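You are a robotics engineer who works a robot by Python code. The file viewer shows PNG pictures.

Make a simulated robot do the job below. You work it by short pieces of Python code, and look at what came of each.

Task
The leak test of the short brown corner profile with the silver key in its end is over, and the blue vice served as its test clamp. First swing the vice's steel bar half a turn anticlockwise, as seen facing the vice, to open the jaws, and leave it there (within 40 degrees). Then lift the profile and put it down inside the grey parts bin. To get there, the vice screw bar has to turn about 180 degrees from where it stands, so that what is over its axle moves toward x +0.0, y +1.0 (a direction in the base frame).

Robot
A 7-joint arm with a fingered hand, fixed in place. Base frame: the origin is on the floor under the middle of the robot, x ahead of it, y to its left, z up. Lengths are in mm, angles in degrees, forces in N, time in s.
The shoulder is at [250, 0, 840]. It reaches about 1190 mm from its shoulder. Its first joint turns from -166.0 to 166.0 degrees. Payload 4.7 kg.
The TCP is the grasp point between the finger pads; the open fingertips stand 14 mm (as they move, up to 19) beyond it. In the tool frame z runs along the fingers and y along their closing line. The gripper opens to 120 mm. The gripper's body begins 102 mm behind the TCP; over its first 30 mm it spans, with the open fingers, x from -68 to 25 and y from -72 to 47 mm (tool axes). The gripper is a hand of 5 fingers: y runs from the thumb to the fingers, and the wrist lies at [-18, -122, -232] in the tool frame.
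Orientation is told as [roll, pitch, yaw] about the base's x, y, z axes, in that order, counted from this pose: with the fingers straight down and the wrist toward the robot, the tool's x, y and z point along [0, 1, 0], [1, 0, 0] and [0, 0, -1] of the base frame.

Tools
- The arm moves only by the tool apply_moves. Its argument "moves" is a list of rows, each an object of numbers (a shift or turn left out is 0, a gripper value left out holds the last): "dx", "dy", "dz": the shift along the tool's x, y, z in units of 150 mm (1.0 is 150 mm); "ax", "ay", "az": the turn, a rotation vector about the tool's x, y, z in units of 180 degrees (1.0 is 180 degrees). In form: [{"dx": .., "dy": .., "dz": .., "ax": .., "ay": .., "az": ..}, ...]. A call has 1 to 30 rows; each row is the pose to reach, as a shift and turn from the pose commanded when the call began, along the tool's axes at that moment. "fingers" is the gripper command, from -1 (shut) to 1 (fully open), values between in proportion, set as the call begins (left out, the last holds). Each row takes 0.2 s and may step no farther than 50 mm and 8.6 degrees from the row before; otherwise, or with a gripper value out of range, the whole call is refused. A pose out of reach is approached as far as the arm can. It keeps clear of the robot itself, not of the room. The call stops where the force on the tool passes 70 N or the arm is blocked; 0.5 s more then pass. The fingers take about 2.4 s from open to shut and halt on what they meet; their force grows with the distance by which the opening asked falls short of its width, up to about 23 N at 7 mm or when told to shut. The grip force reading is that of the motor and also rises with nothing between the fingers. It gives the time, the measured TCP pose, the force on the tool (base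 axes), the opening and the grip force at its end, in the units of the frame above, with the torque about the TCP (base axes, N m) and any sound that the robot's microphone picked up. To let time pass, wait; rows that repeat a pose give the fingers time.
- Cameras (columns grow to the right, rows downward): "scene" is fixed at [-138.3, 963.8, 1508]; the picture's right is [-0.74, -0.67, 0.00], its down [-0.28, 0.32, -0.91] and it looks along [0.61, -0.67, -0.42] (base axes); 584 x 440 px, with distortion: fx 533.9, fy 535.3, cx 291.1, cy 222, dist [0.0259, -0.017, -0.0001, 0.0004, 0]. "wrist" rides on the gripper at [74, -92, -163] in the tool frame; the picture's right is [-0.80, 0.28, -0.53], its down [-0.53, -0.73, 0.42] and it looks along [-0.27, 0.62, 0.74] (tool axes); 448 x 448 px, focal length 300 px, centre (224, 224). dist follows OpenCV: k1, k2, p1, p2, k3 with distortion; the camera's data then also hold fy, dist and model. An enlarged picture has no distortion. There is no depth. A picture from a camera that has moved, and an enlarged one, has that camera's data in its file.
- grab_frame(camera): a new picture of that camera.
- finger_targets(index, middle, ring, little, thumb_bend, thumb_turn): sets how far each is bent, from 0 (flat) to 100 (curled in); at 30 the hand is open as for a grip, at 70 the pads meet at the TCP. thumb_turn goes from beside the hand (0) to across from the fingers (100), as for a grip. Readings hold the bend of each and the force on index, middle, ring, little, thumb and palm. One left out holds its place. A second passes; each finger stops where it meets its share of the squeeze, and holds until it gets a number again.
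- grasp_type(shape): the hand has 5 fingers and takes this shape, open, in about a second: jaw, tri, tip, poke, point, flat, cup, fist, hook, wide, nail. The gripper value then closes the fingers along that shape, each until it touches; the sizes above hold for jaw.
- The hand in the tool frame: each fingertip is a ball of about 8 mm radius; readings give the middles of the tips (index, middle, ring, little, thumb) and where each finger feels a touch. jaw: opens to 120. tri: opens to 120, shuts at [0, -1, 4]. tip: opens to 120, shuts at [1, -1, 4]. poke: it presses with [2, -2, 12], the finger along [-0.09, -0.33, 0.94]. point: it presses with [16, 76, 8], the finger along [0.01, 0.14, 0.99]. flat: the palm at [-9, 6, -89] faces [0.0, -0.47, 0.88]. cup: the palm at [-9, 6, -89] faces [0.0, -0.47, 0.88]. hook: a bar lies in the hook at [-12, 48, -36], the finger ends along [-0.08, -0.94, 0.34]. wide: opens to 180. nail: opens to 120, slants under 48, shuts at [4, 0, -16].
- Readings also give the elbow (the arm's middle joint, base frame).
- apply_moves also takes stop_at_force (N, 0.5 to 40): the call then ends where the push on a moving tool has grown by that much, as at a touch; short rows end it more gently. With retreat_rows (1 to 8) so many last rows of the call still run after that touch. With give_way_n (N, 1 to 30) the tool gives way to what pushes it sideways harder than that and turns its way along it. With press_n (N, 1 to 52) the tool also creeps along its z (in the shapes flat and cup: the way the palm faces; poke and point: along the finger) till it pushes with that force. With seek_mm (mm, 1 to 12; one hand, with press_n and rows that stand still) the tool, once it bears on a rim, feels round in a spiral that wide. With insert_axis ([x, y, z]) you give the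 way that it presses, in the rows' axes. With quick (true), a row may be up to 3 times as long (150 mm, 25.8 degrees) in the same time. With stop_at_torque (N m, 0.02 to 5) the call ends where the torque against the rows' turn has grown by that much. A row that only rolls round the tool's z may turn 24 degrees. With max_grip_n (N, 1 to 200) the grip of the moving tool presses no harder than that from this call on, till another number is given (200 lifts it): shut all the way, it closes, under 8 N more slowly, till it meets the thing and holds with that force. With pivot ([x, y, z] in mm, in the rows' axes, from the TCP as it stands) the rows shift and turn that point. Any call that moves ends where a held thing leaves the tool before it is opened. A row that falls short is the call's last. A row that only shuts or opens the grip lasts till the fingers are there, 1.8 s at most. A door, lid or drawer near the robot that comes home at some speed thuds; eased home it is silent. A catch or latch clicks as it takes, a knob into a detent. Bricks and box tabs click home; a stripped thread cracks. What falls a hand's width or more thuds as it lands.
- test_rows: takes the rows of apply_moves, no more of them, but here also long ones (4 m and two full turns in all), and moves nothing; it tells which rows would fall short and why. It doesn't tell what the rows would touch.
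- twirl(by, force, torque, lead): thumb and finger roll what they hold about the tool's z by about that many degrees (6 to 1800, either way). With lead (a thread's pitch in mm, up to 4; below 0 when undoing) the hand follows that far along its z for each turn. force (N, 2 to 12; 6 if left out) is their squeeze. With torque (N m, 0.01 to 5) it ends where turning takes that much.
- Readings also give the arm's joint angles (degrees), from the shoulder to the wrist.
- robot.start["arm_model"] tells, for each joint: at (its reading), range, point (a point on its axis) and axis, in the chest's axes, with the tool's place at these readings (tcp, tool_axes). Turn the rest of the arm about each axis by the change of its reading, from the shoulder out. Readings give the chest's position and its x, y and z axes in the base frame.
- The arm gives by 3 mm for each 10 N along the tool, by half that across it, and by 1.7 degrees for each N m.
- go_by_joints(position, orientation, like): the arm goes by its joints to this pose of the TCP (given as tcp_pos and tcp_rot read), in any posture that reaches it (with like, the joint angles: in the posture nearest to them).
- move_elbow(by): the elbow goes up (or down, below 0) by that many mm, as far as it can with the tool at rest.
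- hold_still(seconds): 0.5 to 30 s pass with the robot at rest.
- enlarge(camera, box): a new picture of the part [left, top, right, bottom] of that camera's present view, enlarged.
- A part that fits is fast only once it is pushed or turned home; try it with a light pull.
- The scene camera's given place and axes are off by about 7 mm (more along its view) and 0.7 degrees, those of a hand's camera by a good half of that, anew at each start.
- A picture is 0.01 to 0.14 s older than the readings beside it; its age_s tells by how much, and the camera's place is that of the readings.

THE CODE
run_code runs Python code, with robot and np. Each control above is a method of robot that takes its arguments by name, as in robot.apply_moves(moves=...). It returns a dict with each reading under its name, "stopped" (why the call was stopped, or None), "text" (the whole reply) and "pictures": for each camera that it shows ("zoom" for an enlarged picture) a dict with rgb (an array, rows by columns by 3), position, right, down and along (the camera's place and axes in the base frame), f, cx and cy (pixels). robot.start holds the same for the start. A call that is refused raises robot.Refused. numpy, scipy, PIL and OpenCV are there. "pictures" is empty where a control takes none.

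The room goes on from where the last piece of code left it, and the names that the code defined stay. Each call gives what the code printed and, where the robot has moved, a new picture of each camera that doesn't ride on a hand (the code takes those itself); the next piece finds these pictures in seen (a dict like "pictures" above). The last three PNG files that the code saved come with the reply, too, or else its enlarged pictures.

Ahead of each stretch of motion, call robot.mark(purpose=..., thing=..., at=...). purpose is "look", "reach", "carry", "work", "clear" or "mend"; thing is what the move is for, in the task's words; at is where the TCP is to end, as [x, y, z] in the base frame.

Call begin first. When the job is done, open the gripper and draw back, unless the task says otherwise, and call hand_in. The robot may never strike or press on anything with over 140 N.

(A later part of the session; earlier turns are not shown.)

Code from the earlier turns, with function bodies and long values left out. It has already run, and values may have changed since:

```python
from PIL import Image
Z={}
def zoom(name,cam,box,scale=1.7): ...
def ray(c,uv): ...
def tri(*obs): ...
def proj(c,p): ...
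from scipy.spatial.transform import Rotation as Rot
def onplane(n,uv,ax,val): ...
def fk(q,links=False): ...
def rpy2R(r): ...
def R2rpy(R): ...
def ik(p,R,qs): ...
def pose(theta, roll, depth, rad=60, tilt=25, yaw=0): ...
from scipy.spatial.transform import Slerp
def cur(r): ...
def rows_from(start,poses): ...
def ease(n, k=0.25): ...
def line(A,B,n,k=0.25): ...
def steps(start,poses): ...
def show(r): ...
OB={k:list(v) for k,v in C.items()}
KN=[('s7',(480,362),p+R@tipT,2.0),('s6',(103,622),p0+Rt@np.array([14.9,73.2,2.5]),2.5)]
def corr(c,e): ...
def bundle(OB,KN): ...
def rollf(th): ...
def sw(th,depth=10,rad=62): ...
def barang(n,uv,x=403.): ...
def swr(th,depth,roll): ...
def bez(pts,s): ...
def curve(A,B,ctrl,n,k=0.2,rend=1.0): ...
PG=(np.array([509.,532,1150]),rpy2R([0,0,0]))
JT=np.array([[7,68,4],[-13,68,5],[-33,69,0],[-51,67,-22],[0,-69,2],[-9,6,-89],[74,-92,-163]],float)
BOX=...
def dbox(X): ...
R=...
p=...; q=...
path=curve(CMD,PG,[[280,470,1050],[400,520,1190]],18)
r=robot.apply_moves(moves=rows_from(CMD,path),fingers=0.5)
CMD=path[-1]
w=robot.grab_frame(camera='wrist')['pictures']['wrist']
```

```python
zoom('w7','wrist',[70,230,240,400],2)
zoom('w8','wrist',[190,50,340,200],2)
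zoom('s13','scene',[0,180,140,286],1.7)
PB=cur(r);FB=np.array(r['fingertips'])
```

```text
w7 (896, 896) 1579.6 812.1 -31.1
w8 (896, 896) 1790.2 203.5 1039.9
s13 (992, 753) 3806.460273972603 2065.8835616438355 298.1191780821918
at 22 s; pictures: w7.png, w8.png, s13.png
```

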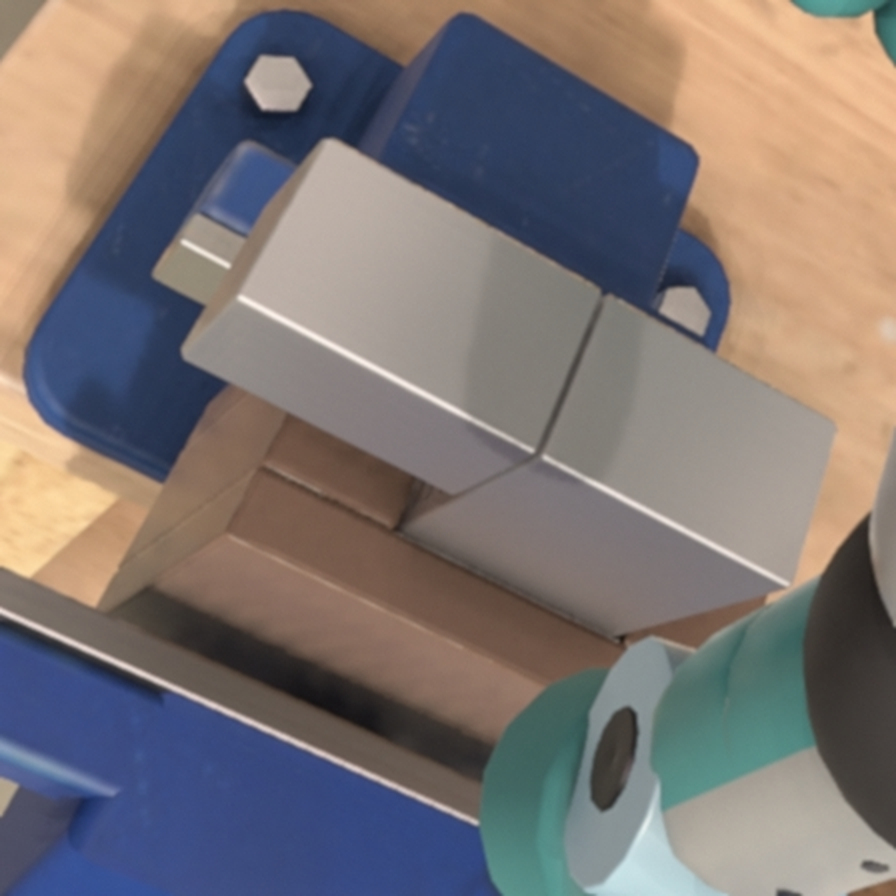

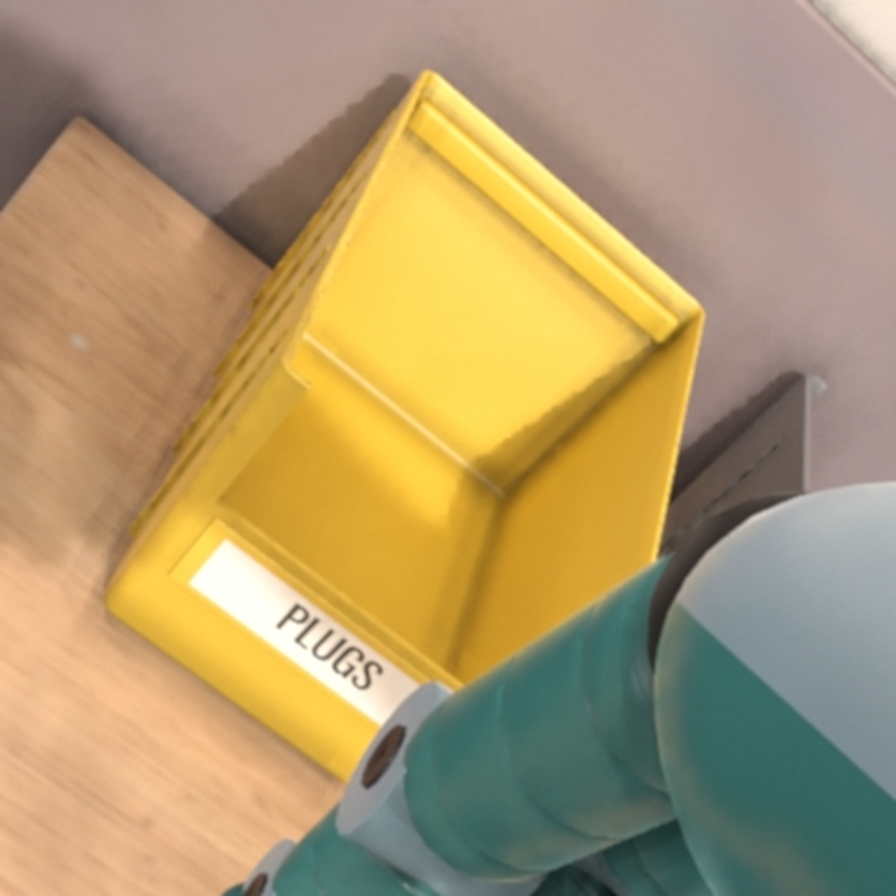

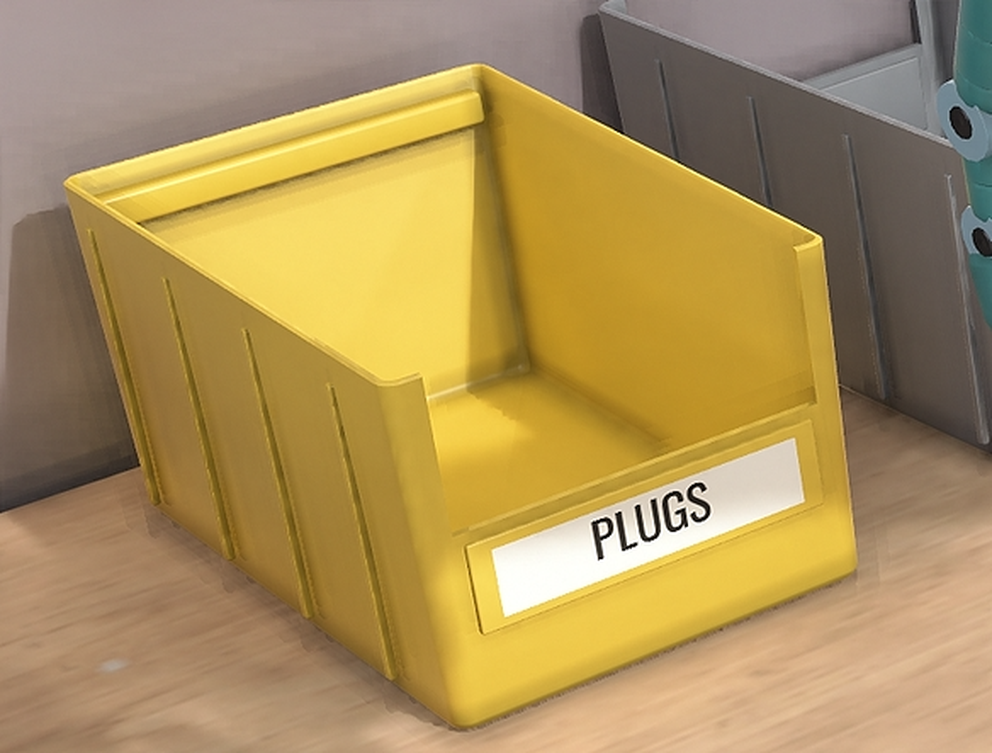

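```python
OB['binFL'].append(('w8',(806,376)));OB['jawBL'].append(('w7',(181,242)))
OB.update({'yBL':[('s13',(64,185)),('w8',(428,68))],'yBR':[('s13',(480,64)),('w8',(704,312)),('w1',(868,80))],
'lab1':[('s13',(491,550)),('w8',(226,540))],'lab2':[('s13',(504,617)),('w8',(188,583))],'spot':[('s13',(112,665)),('w8',(79,341))],
'bolt':[('s2',(84,668)),('w7',(278,83))],
'kFL2':[('s11',(275,208)),('w7',(239,297))],'kFR2':[('s11',(558,85)),('w7',(788,585))],'kBL2':[('s11',(216,176)),('w7',(327,138))],'kBR2':[('s11',(499,56)),('w7',(835,427))],'pFL2':[('s11',(396,384)),('w7',(228,531))]})
KN2=KN+[('s12',(487,383),PB[0]+PB[1]@FB[4],3.),('s12',(287,298),PB[0]+PB[1]@FB[0],3.),('s12',(335,287),PB[0]+PB[1]@FB[1],3.)]
ES,EW,P3,s=bundle(OB,KN2)
print(ES.round(2),EW.round(2),s.cost)
for k in P3: print(k,P3[k].round(1))
print(np.round(s.fun[-12:],2))
```

```text
[-1.7  -3.35 -2.18  0.28 -0.23 -0.12] [1.21 0.39 4.6  0.24 0.33 0.13] 14.65297750915881
ballU [404.3 559.6 993.4]
ballL [406.1 483.4 860.4]
hubface [394.8 521.7 926.9]
pFL [ 488.   565.8 1053.4]
pFR [ 482.8  479.1 1055. ]
pBL [ 535.7  565.5 1053.2]
kFR [ 498.7  500.4 1108.1]
kFL [ 498.5  586.9 1108. ]
kBL [ 522.3  586.9 1108.7]
kFLb [ 498.8  586.8 1079.8]
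kBR [ 524.5  499.3 1107.1]
jawFL [ 477.8  592.6 1004.9]
jawFR [ 476.9  450.7 1006. ]
jawBL [ 537.8  591.8 1006.2]
binNL [ 948.6  322.9 1007.4]
binNR [ 958.5  177.8 1007.9]
binFL [1180.3  336.6 1005.6]
binFR [1185.5  194.  1008.3]
binBL [954.2 318.8 884.1]
binBR [963.3 180.3 883.9]
yBL [1161.3  543.  1005.9]
yBR [1161.1  394.8 1005.5]
lab1 [929.1 521.5 940.5]
lab2 [927.9 522.1 917.3]
spot [1057.7  596.5  880.8]
bolt [628.4 587.5 903.8]
kFL2 [ 496.2  586.2 1107.5]
kFR2 [ 495.9  500.1 1107.6]
kBL2 [ 521.3  586.4 1107.1]
kBR2 [ 520.6  499.8 1107.5]
pFL2 [ 484.1  565.5 1052.9]
[ 0.55  1.36  2.1   1.32  1.34 -0.79 -0.34 -0.14  1.27  1.1   0.63  0.62]
at 22 s; pictures: none, as the robot has not moved
```

```python
G=(np.array([508.5,530,1037.]),rpy2R([0,0,0]))
path=line(CMD,G,8,0.35)
robot.mark(purpose='reach',thing='the brown corner profile',at=[508.5,530,1037])
r=robot.apply_moves(moves=rows_from(CMD,path));show(r)
CMD=G
if r['stopped'] is None and np.linalg.norm(r['wrist_force'])<3 and max(r['finger forces'])<1:
    r=robot.apply_moves(moves=[dict(dx=0)],fingers=-1);print(r['text'])
w=robot.grab_frame(camera='wrist')['pictures']['wrist']
Image.fromarray(w['rgb']).resize((896,896),Image.LANCZOS).save('w.png')
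zoom('s14','scene',[100,205,280,345],1.7)
```

```text
stopped None
time 24.3
tcp_pos [508.8, 531.4, 1036.2]
tcp_rot [0.1, -0.1, -0.1]
wrist_force [0.8, 2.2, 0.1]
wrist_torque [0.02, 0.01, 0.01]
grip_width 92.6
finger_force 0.0
bend [40.0, 40.0, 40.0, 41.0, 39.0, 99.0]
finger forces [0.0, 0.0, 0.1, 0.1, 0.0, 0.1]
fingertips [[6.3, 54.5, 5.1], [-13.0, 53.8, 5.1], [-33.3, 53.9, -0.3], [-49.5, 54.1, -15.5], [-0.3, -53.9, 3.3]]
joint angles [-75.1, 4.7, 4.3, 93.0, -37.9, 71.6, 85.7]
time: 27.1
tcp_pos: [508.9, 531.4, 1036.2]
tcp_rot: [0.1, -0.1, -0.1]
wrist_force: [0.4, -0.4, 0.4]
mean force: [-0.1, -0.09, 0.25]
wrist_torque: [-0.01, -0.04, 0.0]
grip_width: 39.4
finger_force: 22.9
shape: jaw
bend: [57.0, 58.0, 59.0, 61.0, 55.0, 100.0]
finger forces: [12.2, 6.9, 2.7, 1.4, 22.8, 0.1]
fingertips: [[6.2, 27.6, 4.9], [-13.1, 27.0, 4.9], [-32.0, 26.6, 0.2], [-50.9, 24.9, -15.1], [1.9, -34.5, 3.5]]
touch: [[7.1, 21.7, 5.0], [-12.8, 21.1, 6.1], [-31.5, 19.6, -0.9], [-49.6, 19.5, -14.8], [0.8, -28.4, 4.2]]
joint angles: [-75.1, 4.7, 4.3, 93.0, -37.9, 71.6, 85.7]
elbow: [274.8, 97.3, 1314.5]
joints allow a turn about the tool's z of: [70.0, -200.0]
chest position: [250.2, -1.0, 840.7]
chest axes: [[1.0, 0.0, -0.0001], [0.0, 1.0, -0.0001], [0.0001, 0.0001, 1.0]]
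s14 (992, 753) 2879.008219178082 1040.0808219178082 91.56575342465753
at 27 s; pictures: scene, w.png, s14.png
```

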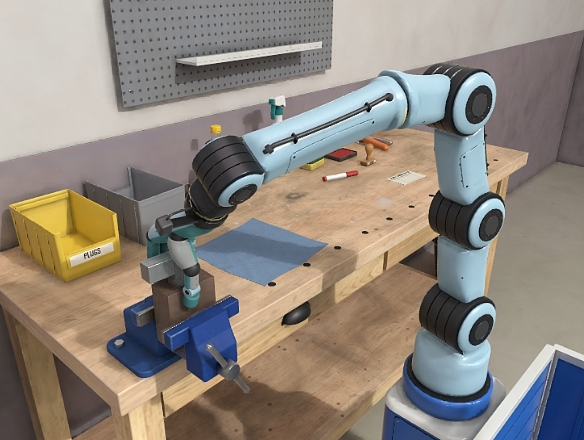

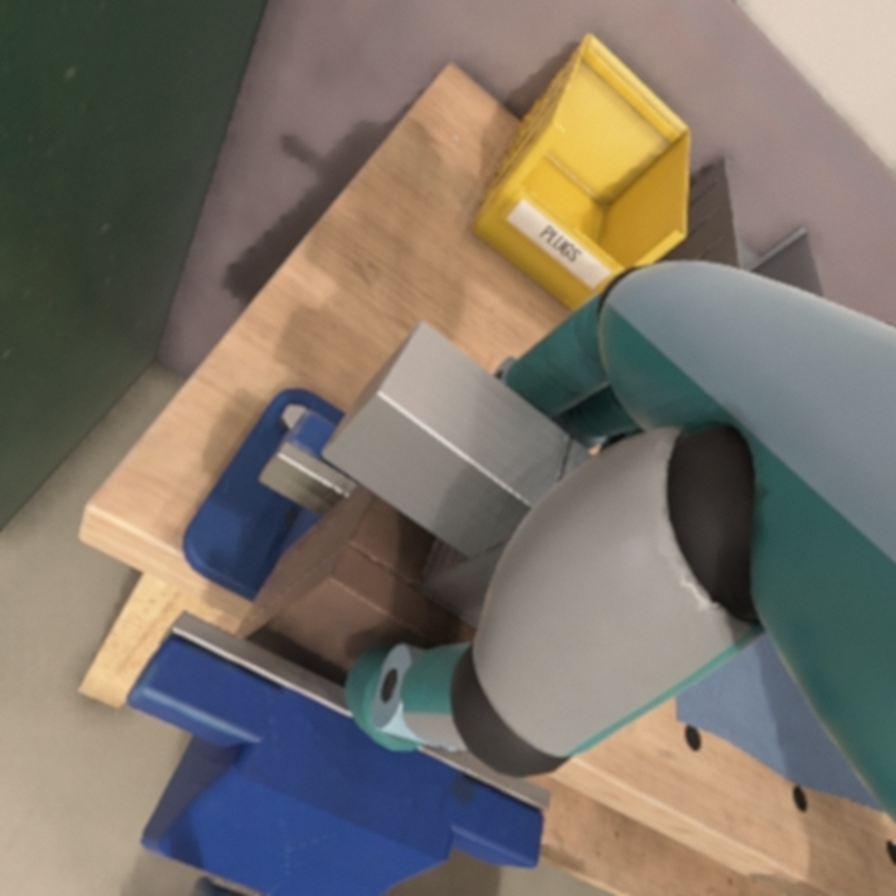

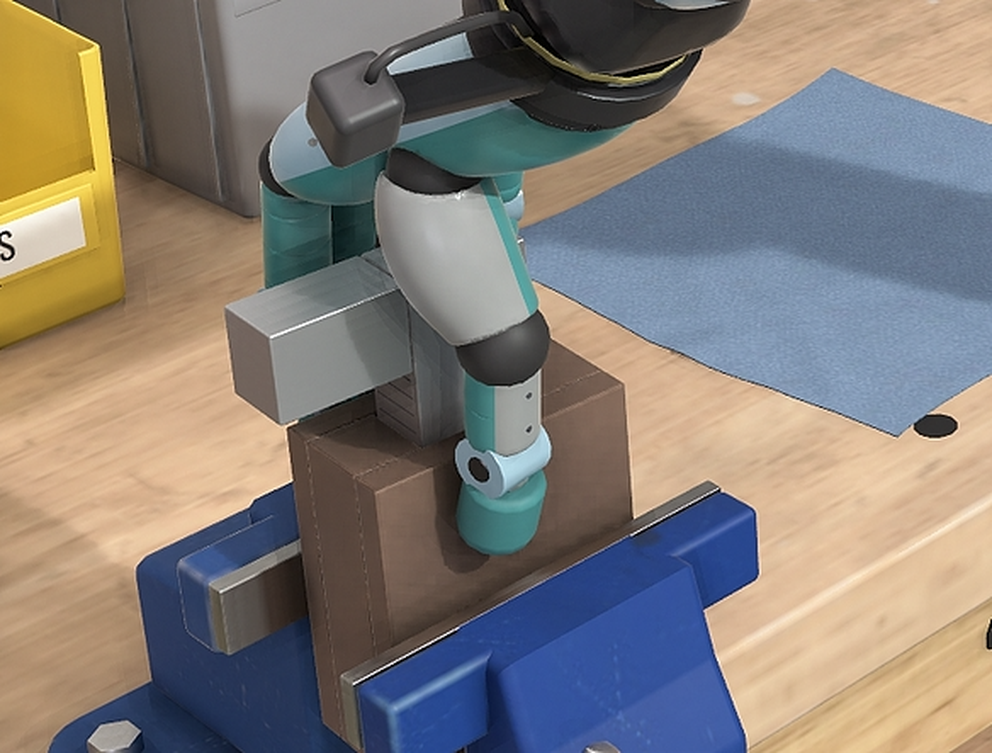

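```python
robot.mark(purpose='carry',thing='the brown corner profile',at=[1065,258,968])
path=[(G[0]+[0,0,h],G[1]) for h in (4,9,14,19,24,29)]
r=robot.apply_moves(moves=rows_from(CMD,path),stop_at_force=15);print(r['text'])
if r['stopped'] is None: CMD=path[-1]
zoom('s15','scene',[100,205,280,345],1.7)
zoom('w9','wrist',[70,140,300,370],2)
zoom('w10','wrist',[300,40,440,180],2)
```

```text
time: 28.8
tcp_pos: [509.2, 530.0, 1065.6]
tcp_rot: [0.2, -0.1, -0.2]
wrist_force: [-0.4, -0.1, -2.4]
wrist_torque: [0.01, 0.0, -0.01]
grip_width: 38.6
finger_force: 23.4
shape: jaw
bend: [57.0, 58.0, 59.0, 61.0, 55.0, 100.0]
finger forces: [12.8, 6.9, 3.3, 1.2, 24.4, 0.0]
fingertips: [[7.0, 27.5, 4.9], [-13.4, 26.8, 5.0], [-32.6, 26.7, 1.3], [-50.9, 24.9, -15.1], [1.2, -34.9, 3.4]]
touch: [[7.1, 22.3, 4.7], [-12.7, 20.7, 4.2], [-31.2, 19.7, 0.9], [-50.2, 18.5, -15.9], [0.5, -28.0, 4.3]]
joint angles: [-75.1, 4.9, 3.0, 90.6, -37.2, 74.5, 83.4]
elbow: [277.6, 94.6, 1320.2]
joints allow a turn about the tool's z of: [60.0, -190.0]
chest position: [250.2, -0.9, 840.7]
chest axes: [[1.0, 0.0, -0.0002], [0.0, 1.0, -0.0002], [0.0002, 0.0002, 1.0]]
s15 (992, 753) 2879.008219178082 1040.0808219178082 91.56575342465753
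w9 (896, 896) 1167.4 600.5 327.7
w10 (896, 896) 1918.0 -485.9 1178.1
at 29 s; pictures: scene, s15.png, w9.png, w10.png
```

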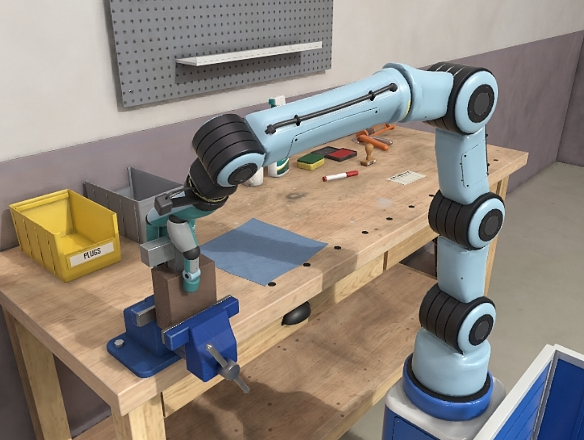

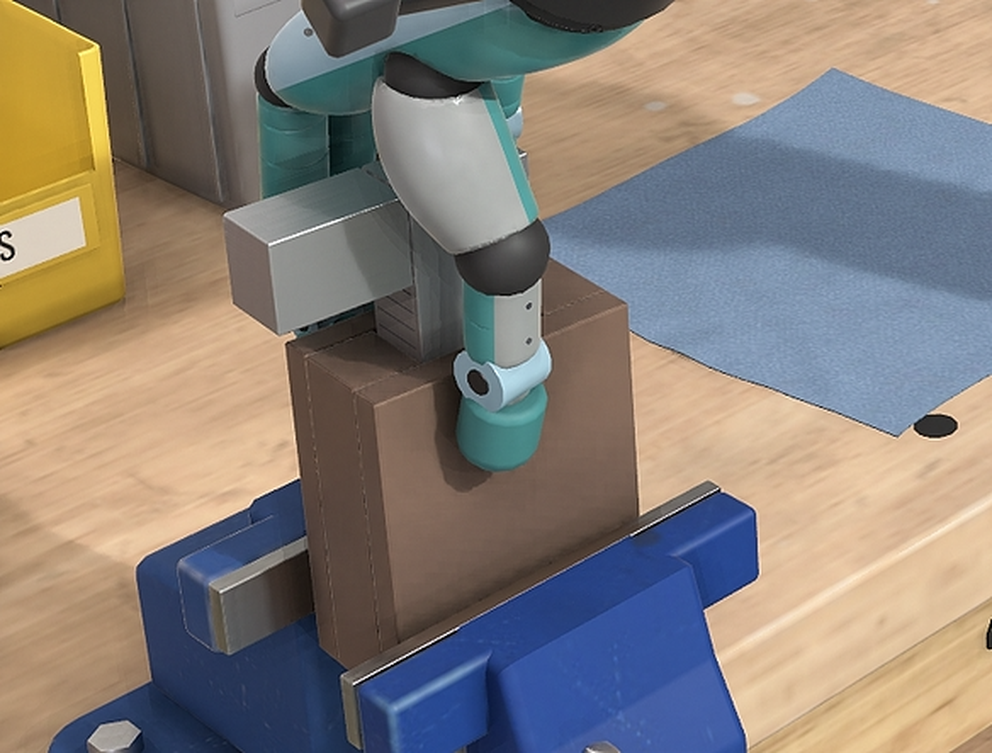

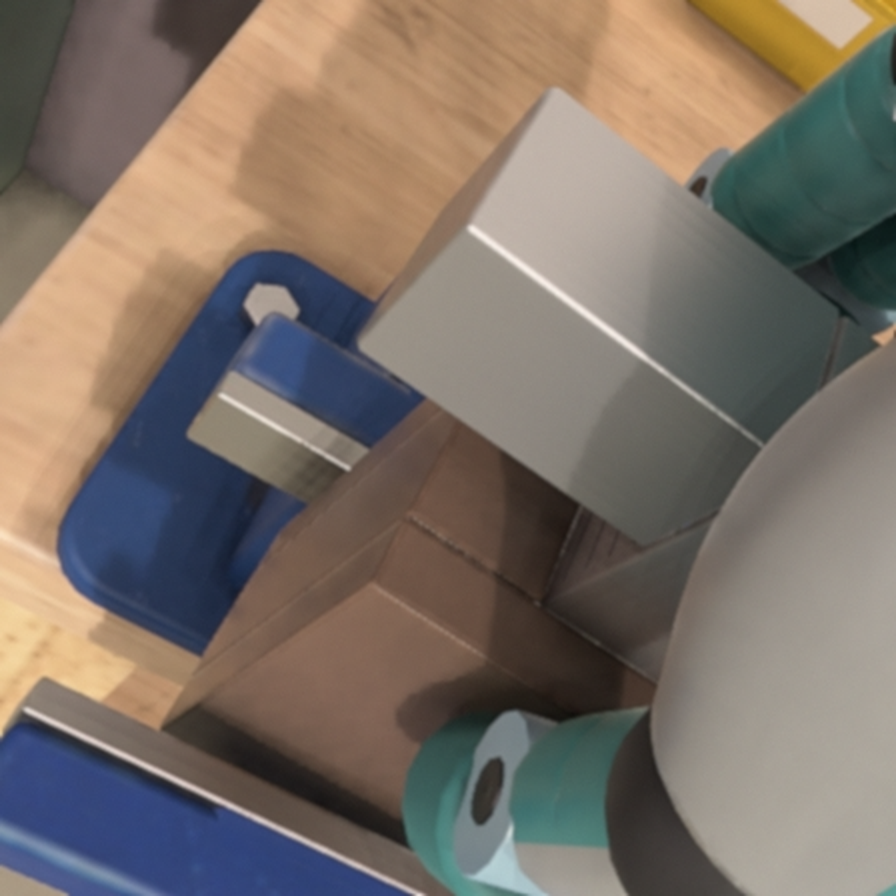

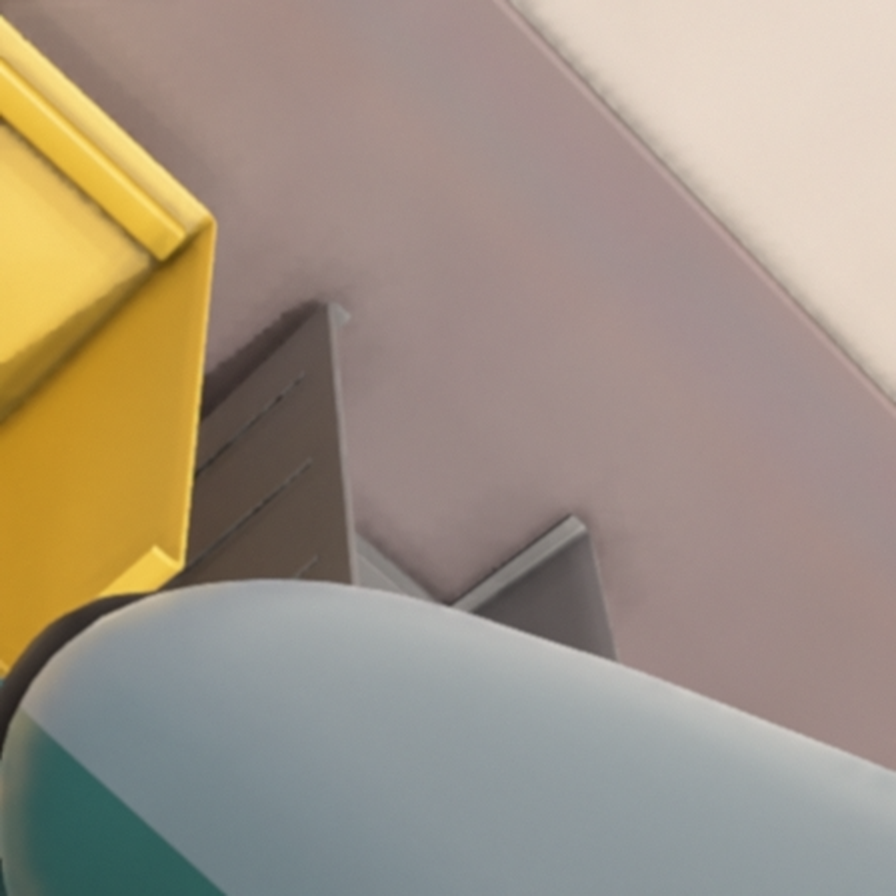

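```python
OB['binFL'].append(('w10',(329,302)));OB['binFR'].append(('w10',(586,527)));OB['yBR'].append(('w10',(215,217)))
OB.update({'kFL3':[('s15',(270,245)),('w9',(470,229))],'kBL3':[('s15',(223,215)),('w9',(553,87))],'pFL3':[('s15',(372,405)),('w9',(375,583))]})
ES,EW,P3,s=bundle(OB,KN2)
print(ES.round(2),EW.round(2),s.cost)
for k in P3:
    if k.startswith('bin') or k.endswith('3') or k in('spot','yBR'):print(k,P3[k].round(1))
def onp(n,uv,ax,val):
    c=corr(Z[n],ES if n[0]=='s' else EW);o,d=ray(c,uv);return o+d*(val-o[ax])/d[ax]
print(onp('s15',(319,652),1,P3['pFL3'][1]),onp('s15',(287,343),1,P3['pFL3'][1]),onp('w9',(163,730),0,P3['pFL3'][0]))
BC=(P3['binNL']+P3['binNR']+P3['binFL']+P3['binFR'])/4;d=P3['binFL']+P3['binFR']-P3['binNL']-P3['binNR']
print(BC,np.degrees(np.arctan2(d[1],d[0])))
```

```text
[ 0.33 -4.06 -1.52  0.21 -0.4  -0.14] [1.36 1.72 6.37 0.43 0.16 0.32] 20.992497228953827
binNL [ 951.8  323.4 1005.5]
binNR [ 963.   177.5 1005.1]
binFL [1182.4  338.3 1004.2]
binFR [1196.7  192.5 1004.1]
binBL [956.1 320.3 882.7]
binBR [966.1 181.4 881.5]
yBR [1162.7  396.8 1004.5]
spot [1061.4  597.7  878.4]
kFL3 [ 496.2  586.3 1137.4]
kBL3 [ 520.   585.3 1138. ]
pFL3 [ 484.2  567.  1081.8]
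[529.53772405 566.9921377  973.61264162] [ 525.19713259  566.9921377  1086.43771117] [484.2378475  568.1435512  974.42332202]
[1073.46477638  257.89905768 1004.72023732] 3.683106831098332
at 29 s; pictures: none, as the robot has not moved
```

```python
AB=(np.array([1066.,263,1128]),rpy2R([0,0,3.7]))
up=[(np.array([508.5,530,z]),G[1]) for z in (1072,1084,1100,1118)]
pts=[up[-1][0],np.array([508.5,530,1185]),np.array([1040,275,1215]),AB[0]]
u=np.linspace(0,1,600);X=np.array([bez(pts,t) for t in u]);L=np.r_[0,np.cumsum(np.linalg.norm(np.diff(X,axis=0),axis=1))]
v=np.array([22,28,34,40]+[44]*9+[38,30,22,14,7.]);sL=np.cumsum(v)/v.sum()
sl=Slerp([0,1],Rot.from_matrix([G[1],AB[1]]))
path=up+[(bez(pts,np.interp(s_*L[-1],L,u)),sl(min(s_,1)).as_matrix()) for s_ in sL]
print(steps(CMD,path));print(np.array([p for p,_ in path]).round(0))
t=robot.test_rows(moves=rows_from(CMD,path))['text'];print(t)
if t.startswith('every row'):
    robot.mark(purpose='carry',thing='the brown corner profile',at=[1066,263,976])
    r=robot.apply_moves(moves=rows_from(CMD,path));print(r['text'])
    if r['stopped'] is None: CMD=path[-1]
    w=robot.grab_frame(camera='wrist')['pictures']['wrist'];Z['wC']=w
    Image.fromarray(w['rgb']).resize((896,896),Image.LANCZOS).save('w.png')
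    zoom('s16','scene',[40,90,250,250],1.7)
```

```text
(np.float64(45.054288614534684), np.float64(0.2580031695721158))
[[ 508.  530. 1072.]
 [ 508.  530. 1084.]
 [ 508.  530. 1100.]
 [ 508.  530. 1118.]
 [ 520.  524. 1135.]
 [ 544.  513. 1147.]
 [ 574.  498. 1156.]
 [ 611.  481. 1164.]
 [ 651.  462. 1170.]
 [ 691.  442. 1175.]
 [ 732.  423. 1178.]
 [ 772.  404. 1181.]
 [ 813.  384. 1182.]
 [ 853.  365. 1181.]
 [ 894.  345. 1180.]
 [ 935.  326. 1177.]
 [ 975.  306. 1171.]
 [1009.  290. 1164.]
 [1036.  277. 1155.]
 [1054.  269. 1144.]
 [1063.  264. 1134.]
 [1066.  263. 1128.]]
every row is in reach
fingertips at the last pose, as now bent (base frame): [[1093.0, 271.0, 1124.0], [1093.0, 249.0, 1124.0], [1093.0, 230.0, 1128.0], [1093.0, 212.0, 1144.0], [1030.0, 261.0, 1125.0]]
time: 33.6
tcp_pos: [1066.6, 263.7, 1129.3]
tcp_rot: [-0.2, 0.1, 3.5]
wrist_force: [-0.1, 0.0, -3.2]
wrist_torque: [0.04, 0.01, 0.03]
grip_width: 39.2
finger_force: 23.1
shape: jaw
bend: [58.0, 58.0, 59.0, 61.0, 55.0, 100.0]
finger forces: [12.1, 7.3, 4.5, 1.3, 25.1, 0.0]
fingertips: [[6.9, 27.3, 4.2], [-12.2, 28.0, 4.2], [-32.2, 25.7, -0.1], [-50.9, 24.9, -15.1], [0.4, -34.8, 4.0]]
touch: [[7.6, 22.2, 4.7], [-13.3, 21.4, 4.4], [-31.9, 19.9, 0.6], [-51.2, 19.1, -14.5], [-0.1, -28.9, 3.9]]
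joint angles: [-18.9, 40.2, -5.7, 39.7, -9.9, 70.2, 15.8]
elbow: [561.0, 107.6, 1203.8]
joints allow a turn about the tool's z of: [30.0, -40.0]
chest position: [250.3, -1.0, 840.7]
chest axes: [[1.0, 0.0, -0.0003], [0.0, 1.0, -0.0001], [0.0003, 0.0001, 1.0]]
s16 (992, 753) 2519.068493150685 1182.9356164383562 620.5191780821917
at 34 s; pictures: scene, w.png, s16.png
```

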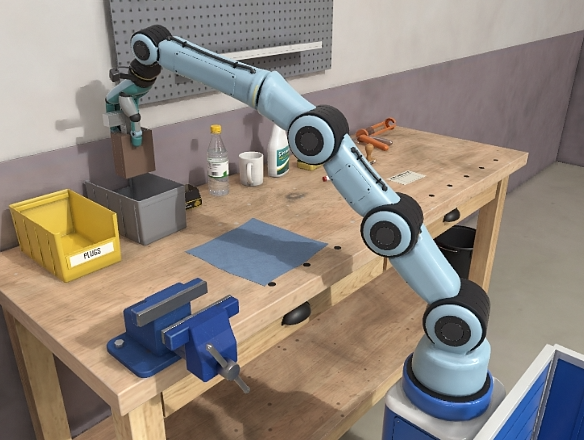

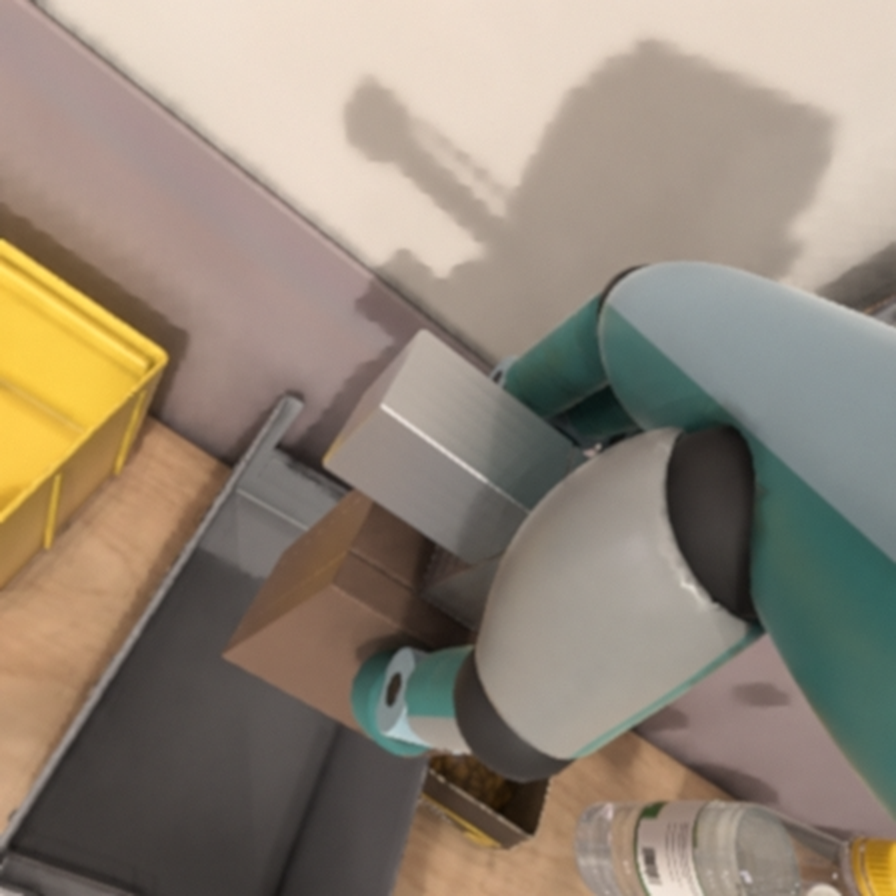

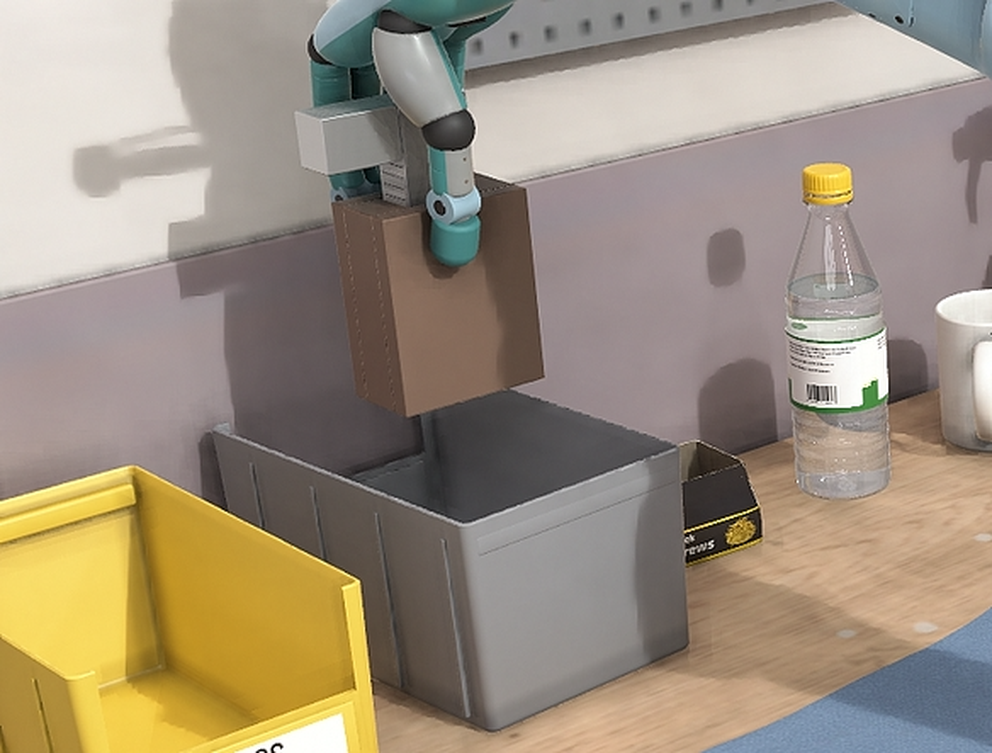

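```python
p,R=cur(r)
for nm,uv in [('L far',(288,396)),('L mid',(150,608)),('L near',(4,842)),('R a',(425,768)),('R b',(390,892)),('near',(100,884))]:
    X=onp('wC',((uv[0]-.5)/2,(uv[1]-.5)/2),2,1005.);print(nm,X.round(1),(R.T@(X-p)).round(1))
OB['binFL'].append(('wC',(143.7,197.7)));OB['yBR'].append(('wC',(83.5,177.5)))
OB['pB']=[('s16',(407,417)),('wC',(111.5,328))];OB['kFL4']=[('s16',(322,119)),('wC',(191,202))]
ES,EW,P4,s=bundle(OB,KN2)
for k in P4:
    if k.startswith('bin') or k in('pB','kFL4','spot'):print(k,P4[k].round(1),(R.T@(P4[k]-p)).round(1))
```

```text
L far [1182.3  339.8 1005. ] [ 69.4 120.3 123.8]
L mid [1049.3  331.6 1005. ] [ 69.2 -12.9 124.1]
L near [ 963.1  324.5 1005. ] [ 67.5 -99.4 124.2]
R a [1047.9  184.3 1005. ] [-77.6 -23.3 124.6]
R b [ 998.2  181.5 1005. ] [-77.5 -73.1 124.7]
near [ 963.2  289.7 1005. ] [  32.7 -101.4  124.4]
binNL [ 950.   324.7 1006.6] [  68.4 -112.5  122.6]
binNR [ 960.8  179.4 1006.5] [ -77.3 -110.5  123.2]
binFL [1182.1  339.4 1004.9] [ 69.  120.1 123.9]
binFR [1195.2  194.3 1005.3] [-76.7 124.3 124.1]
binBL [954.5 321.5 884. ] [  65.3 -107.9  245.2]
binBR [964.2 183.  883.2] [ -73.4 -106.7  246.5]
spot [1061.   597.9  878.7] [334.8  15.2 249.4]
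pB [1039.  298. 1037.] [ 36.3 -25.3  92.2]
kFL4 [1047.4  317.6 1202. ] [ 54.7 -16.  -72.9]
at 34 s; pictures: none, as the robot has not moved
```

```python
LO=(np.array([1066.,262.5,987]),AB[1])
path=line(CMD,LO,10,0.35)
r=robot.apply_moves(moves=rows_from(CMD,path));show(r)
CMD=LO
if r['stopped'] is None and r['wrist_force'][2]<0 and np.hypot(*r['wrist_force'][:2])<3:
    path=[(LO[0]-[0,0,1.5*i],LO[1]) for i in range(1,16)]
    r=robot.apply_moves(moves=rows_from(CMD,path),stop_at_force=3.5);print(r['text'])
w=robot.grab_frame(camera='wrist')['pictures']['wrist']
Image.fromarray(w['rgb']).resize((896,896),Image.LANCZOS).save('w.png')
zoom('s17','scene',[60,120,230,250],1.7)
```

```text
stopped None
time 36.1
tcp_pos [1066.5, 261.9, 986.3]
tcp_rot [-0.2, 0.0, 3.4]
wrist_force [0.7, -0.2, -3.5]
wrist_torque [-0.02, 0.0, -0.01]
grip_width 38.9
finger_force 23.1
bend [58.0, 58.0, 59.0, 61.0, 55.0, 100.0]
finger forces [11.8, 6.9, 3.6, 1.0, 23.3, 0.0]
fingertips [[6.9, 27.3, 4.2], [-13.2, 26.2, 3.7], [-33.3, 25.6, -0.3], [-50.9, 24.9, -15.1], [0.4, -34.8, 4.0]]
joint angles [-18.8, 30.4, 5.1, 60.7, -12.5, 48.5, 20.6]
time: 38.5
tcp_pos: [1064.8, 260.2, 978.9]
tcp_rot: [-0.2, 0.1, 3.4]
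wrist_force: [0.4, -0.5, -0.9]
wrist_torque: [-0.03, 0.01, 0.03]
grip_width: 38.6
finger_force: 22.9
shape: jaw
bend: [57.0, 58.0, 59.0, 61.0, 55.0, 100.0]
finger forces: [12.6, 7.1, 3.6, 0.9, 23.6, 0.0]
fingertips: [[6.9, 27.3, 4.2], [-13.4, 27.1, 4.1], [-33.3, 25.6, -0.3], [-50.9, 24.9, -15.1], [0.4, -34.8, 4.0]]
touch: [[5.8, 21.7, 5.7], [-13.1, 20.8, 4.3], [-30.9, 20.2, -0.5], [-50.2, 18.8, -15.0], [0.0, -28.5, 3.3]]
joint angles: [-18.8, 30.1, 5.6, 61.5, -12.7, 47.5, 20.9]
elbow: [532.1, 95.6, 1222.4]
joints allow a turn about the tool's z of: [70.0, -80.0]
chest position: [250.3, -1.0, 840.7]
chest axes: [[1.0, 0.0, -0.0002], [0.0, 1.0, -0.0001], [0.0002, 0.0001, 1.0]]
stopped in row 10: the force on the tool changed by as much as was asked; the commanded pose now lies on the row's line, as far along as the tool got
s17 (992, 753) 3100.3397260273973 1342.0972602739726 590.4534246575341
at 39 s; pictures: scene, w.png, s17.png
```

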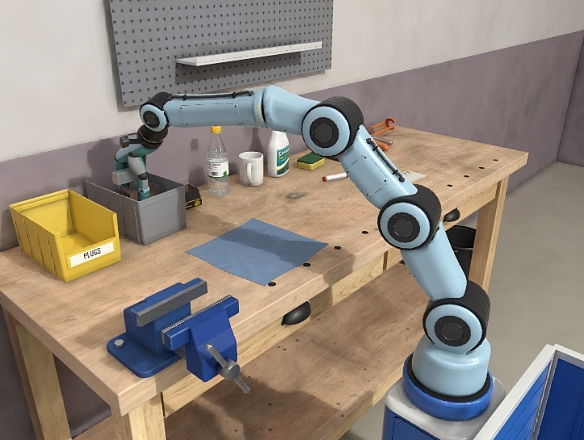

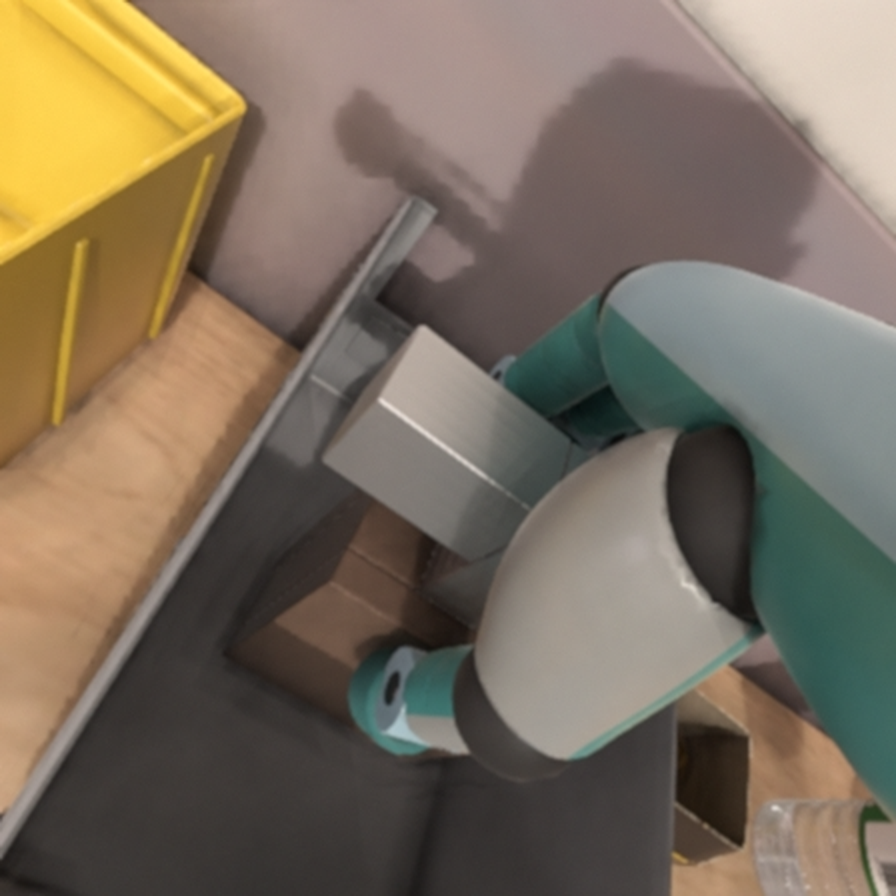

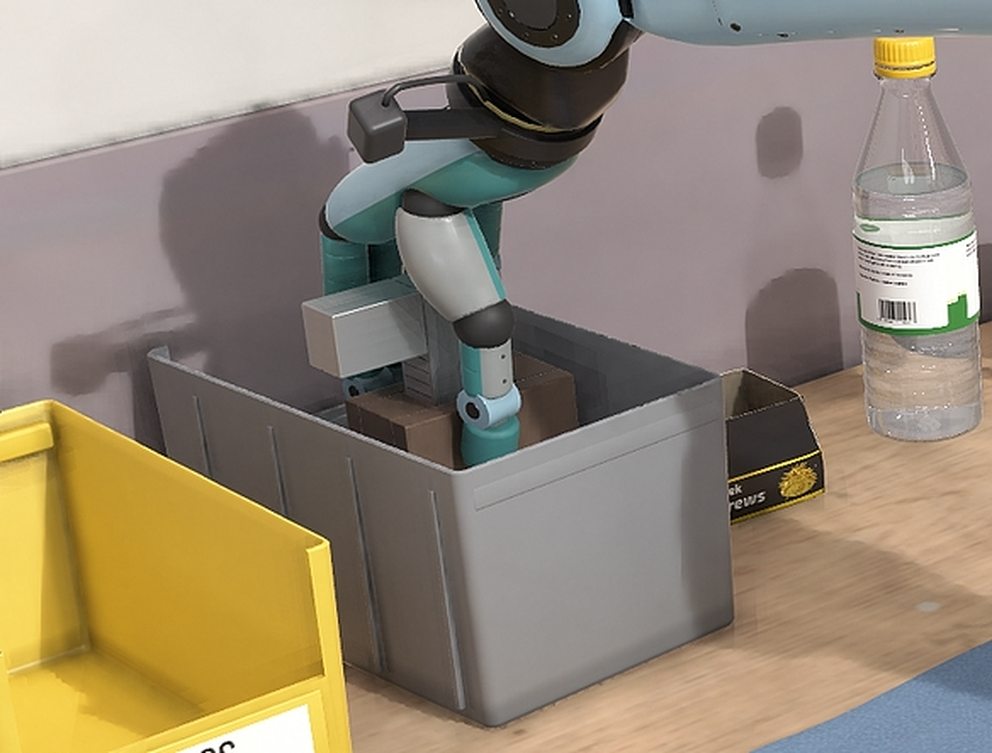

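```python
END=(np.array([900.,255,1190]),AB[1])
robot.mark(purpose='clear',thing='the brown corner profile',at=[900,255,1190])
r=robot.apply_moves(moves=[dict(dx=0)],fingers=0.55);show(r)
S=cur(r)
if max(r['finger forces'])<0.6 and r['grip_width']>80:
    up=[(S[0]+[0,0,h],S[1]) for h in (7,22,45,72,100,128)]
    pts=[up[-1][0],up[-1][0]+[0,0,70],END[0]]
    path=up+[(bez(pts,t),S[1]) for t in (0.2,0.4,0.57,0.71,0.83,0.92,0.975,1.0)]
    print(steps(S,path))
    r=robot.apply_moves(moves=rows_from(S,path));show(r)
w=robot.grab_frame(camera='wrist')['pictures']['wrist']
Image.fromarray(w['rgb']).resize((896,896),Image.LANCZOS).save('w.png')
zoom('s18','scene',[70,155,210,255],1.7)
zoom('s19','scene',[170,300,320,413],1.7)
```

```text
stopped None
time 40.3
tcp_pos [1064.9, 260.5, 978.7]
tcp_rot [-0.2, 0.0, 3.4]
wrist_force [0.4, 0.4, 1.0]
wrist_torque [-0.01, 0.02, 0.01]
grip_width 93.6
finger_force 0.0
bend [39.0, 39.0, 39.0, 40.0, 39.0, 99.0]
finger forces [0.1, 0.0, 0.0, 0.1, 0.0, 0.0]
fingertips [[7.6, 54.1, 5.5], [-14.2, 53.5, 4.9], [-33.7, 54.9, 0.6], [-51.3, 56.2, -17.1], [-0.7, -55.9, 4.2]]
joint angles [-18.8, 30.0, 5.7, 61.7, -12.7, 47.3, 21.0]
(np.float64(31.138949101342494), np.float64(0.0))
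stopped None
time 43.7
tcp_pos [901.5, 254.8, 1189.6]
tcp_rot [-0.2, 0.0, 3.4]
wrist_force [0.2, -0.1, 0.4]
wrist_torque [0.02, 0.0, 0.0]
grip_width 93.7
finger_force 0.0
bend [39.0, 39.0, 39.0, 40.0, 39.0, 98.0]
finger forces [0.0, 0.1, 0.0, 0.0, 0.1, 0.0]
fingertips [[7.6, 54.1, 5.5], [-14.2, 53.5, 4.9], [-32.7, 55.9, -0.8], [-51.0, 55.6, -15.4], [-0.7, -55.9, 4.2]]
joint angles [-23.5, 14.2, -0.1, 65.6, -13.3, 65.6, 21.7]
s18 (992, 753) 3803.5726027397254 1569.8835616438355 497.0287671232876
s19 (992, 753) 3536.2082191780823 801.0835616438355 -510.08904109589037
at 44 s; pictures: scene, w.png, s18.png, s19.png
```

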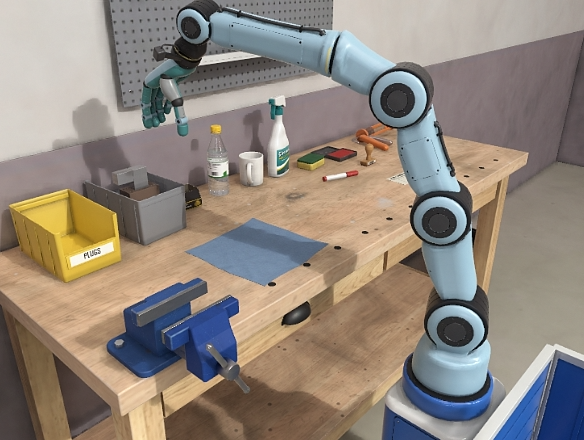

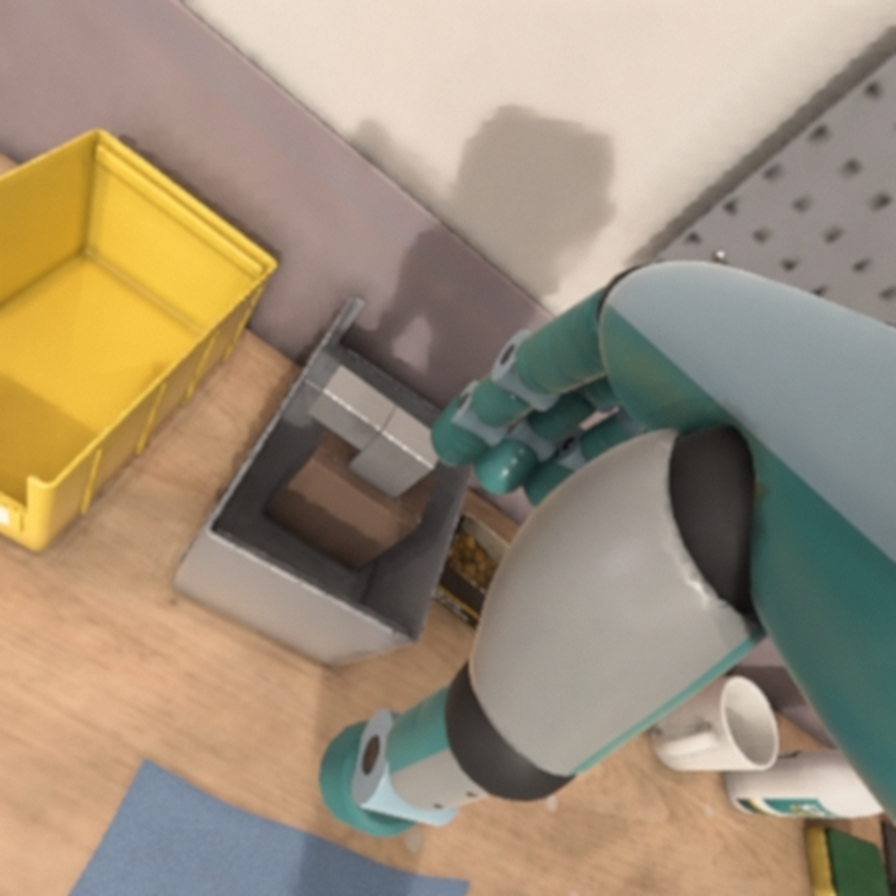

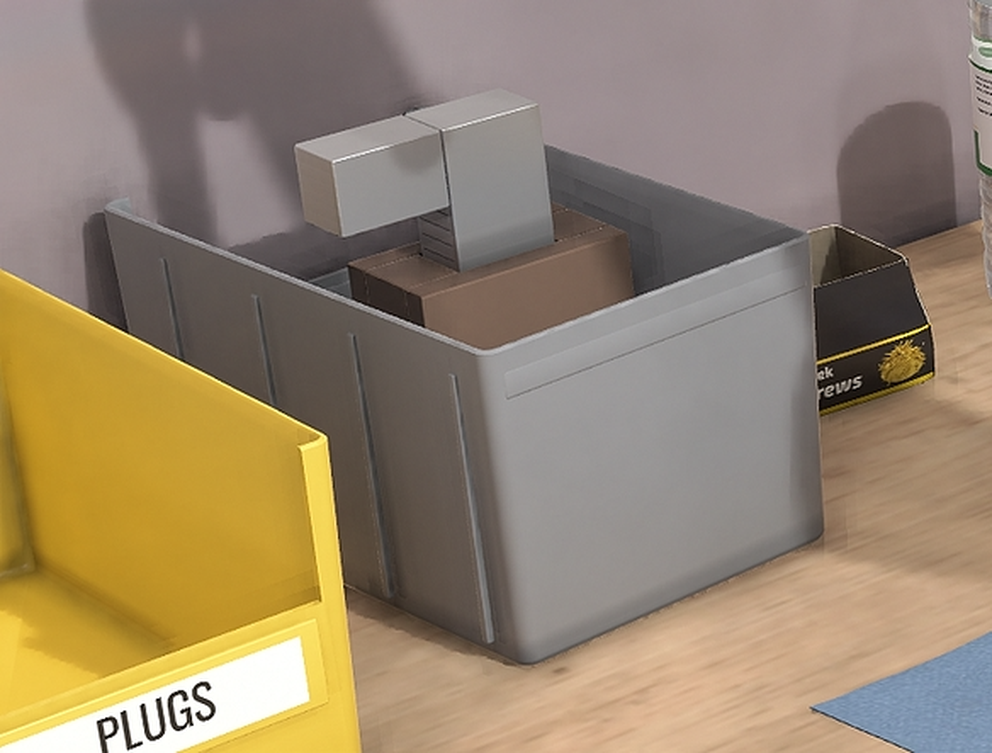

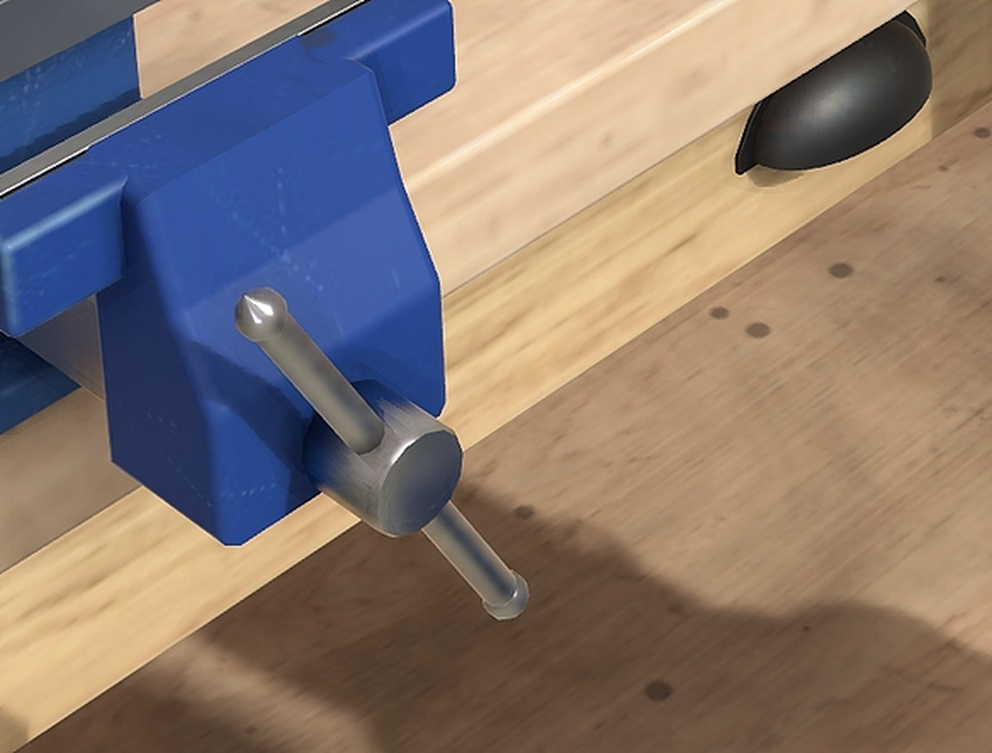

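Request:
hand_in()

```text
Handed in.
```

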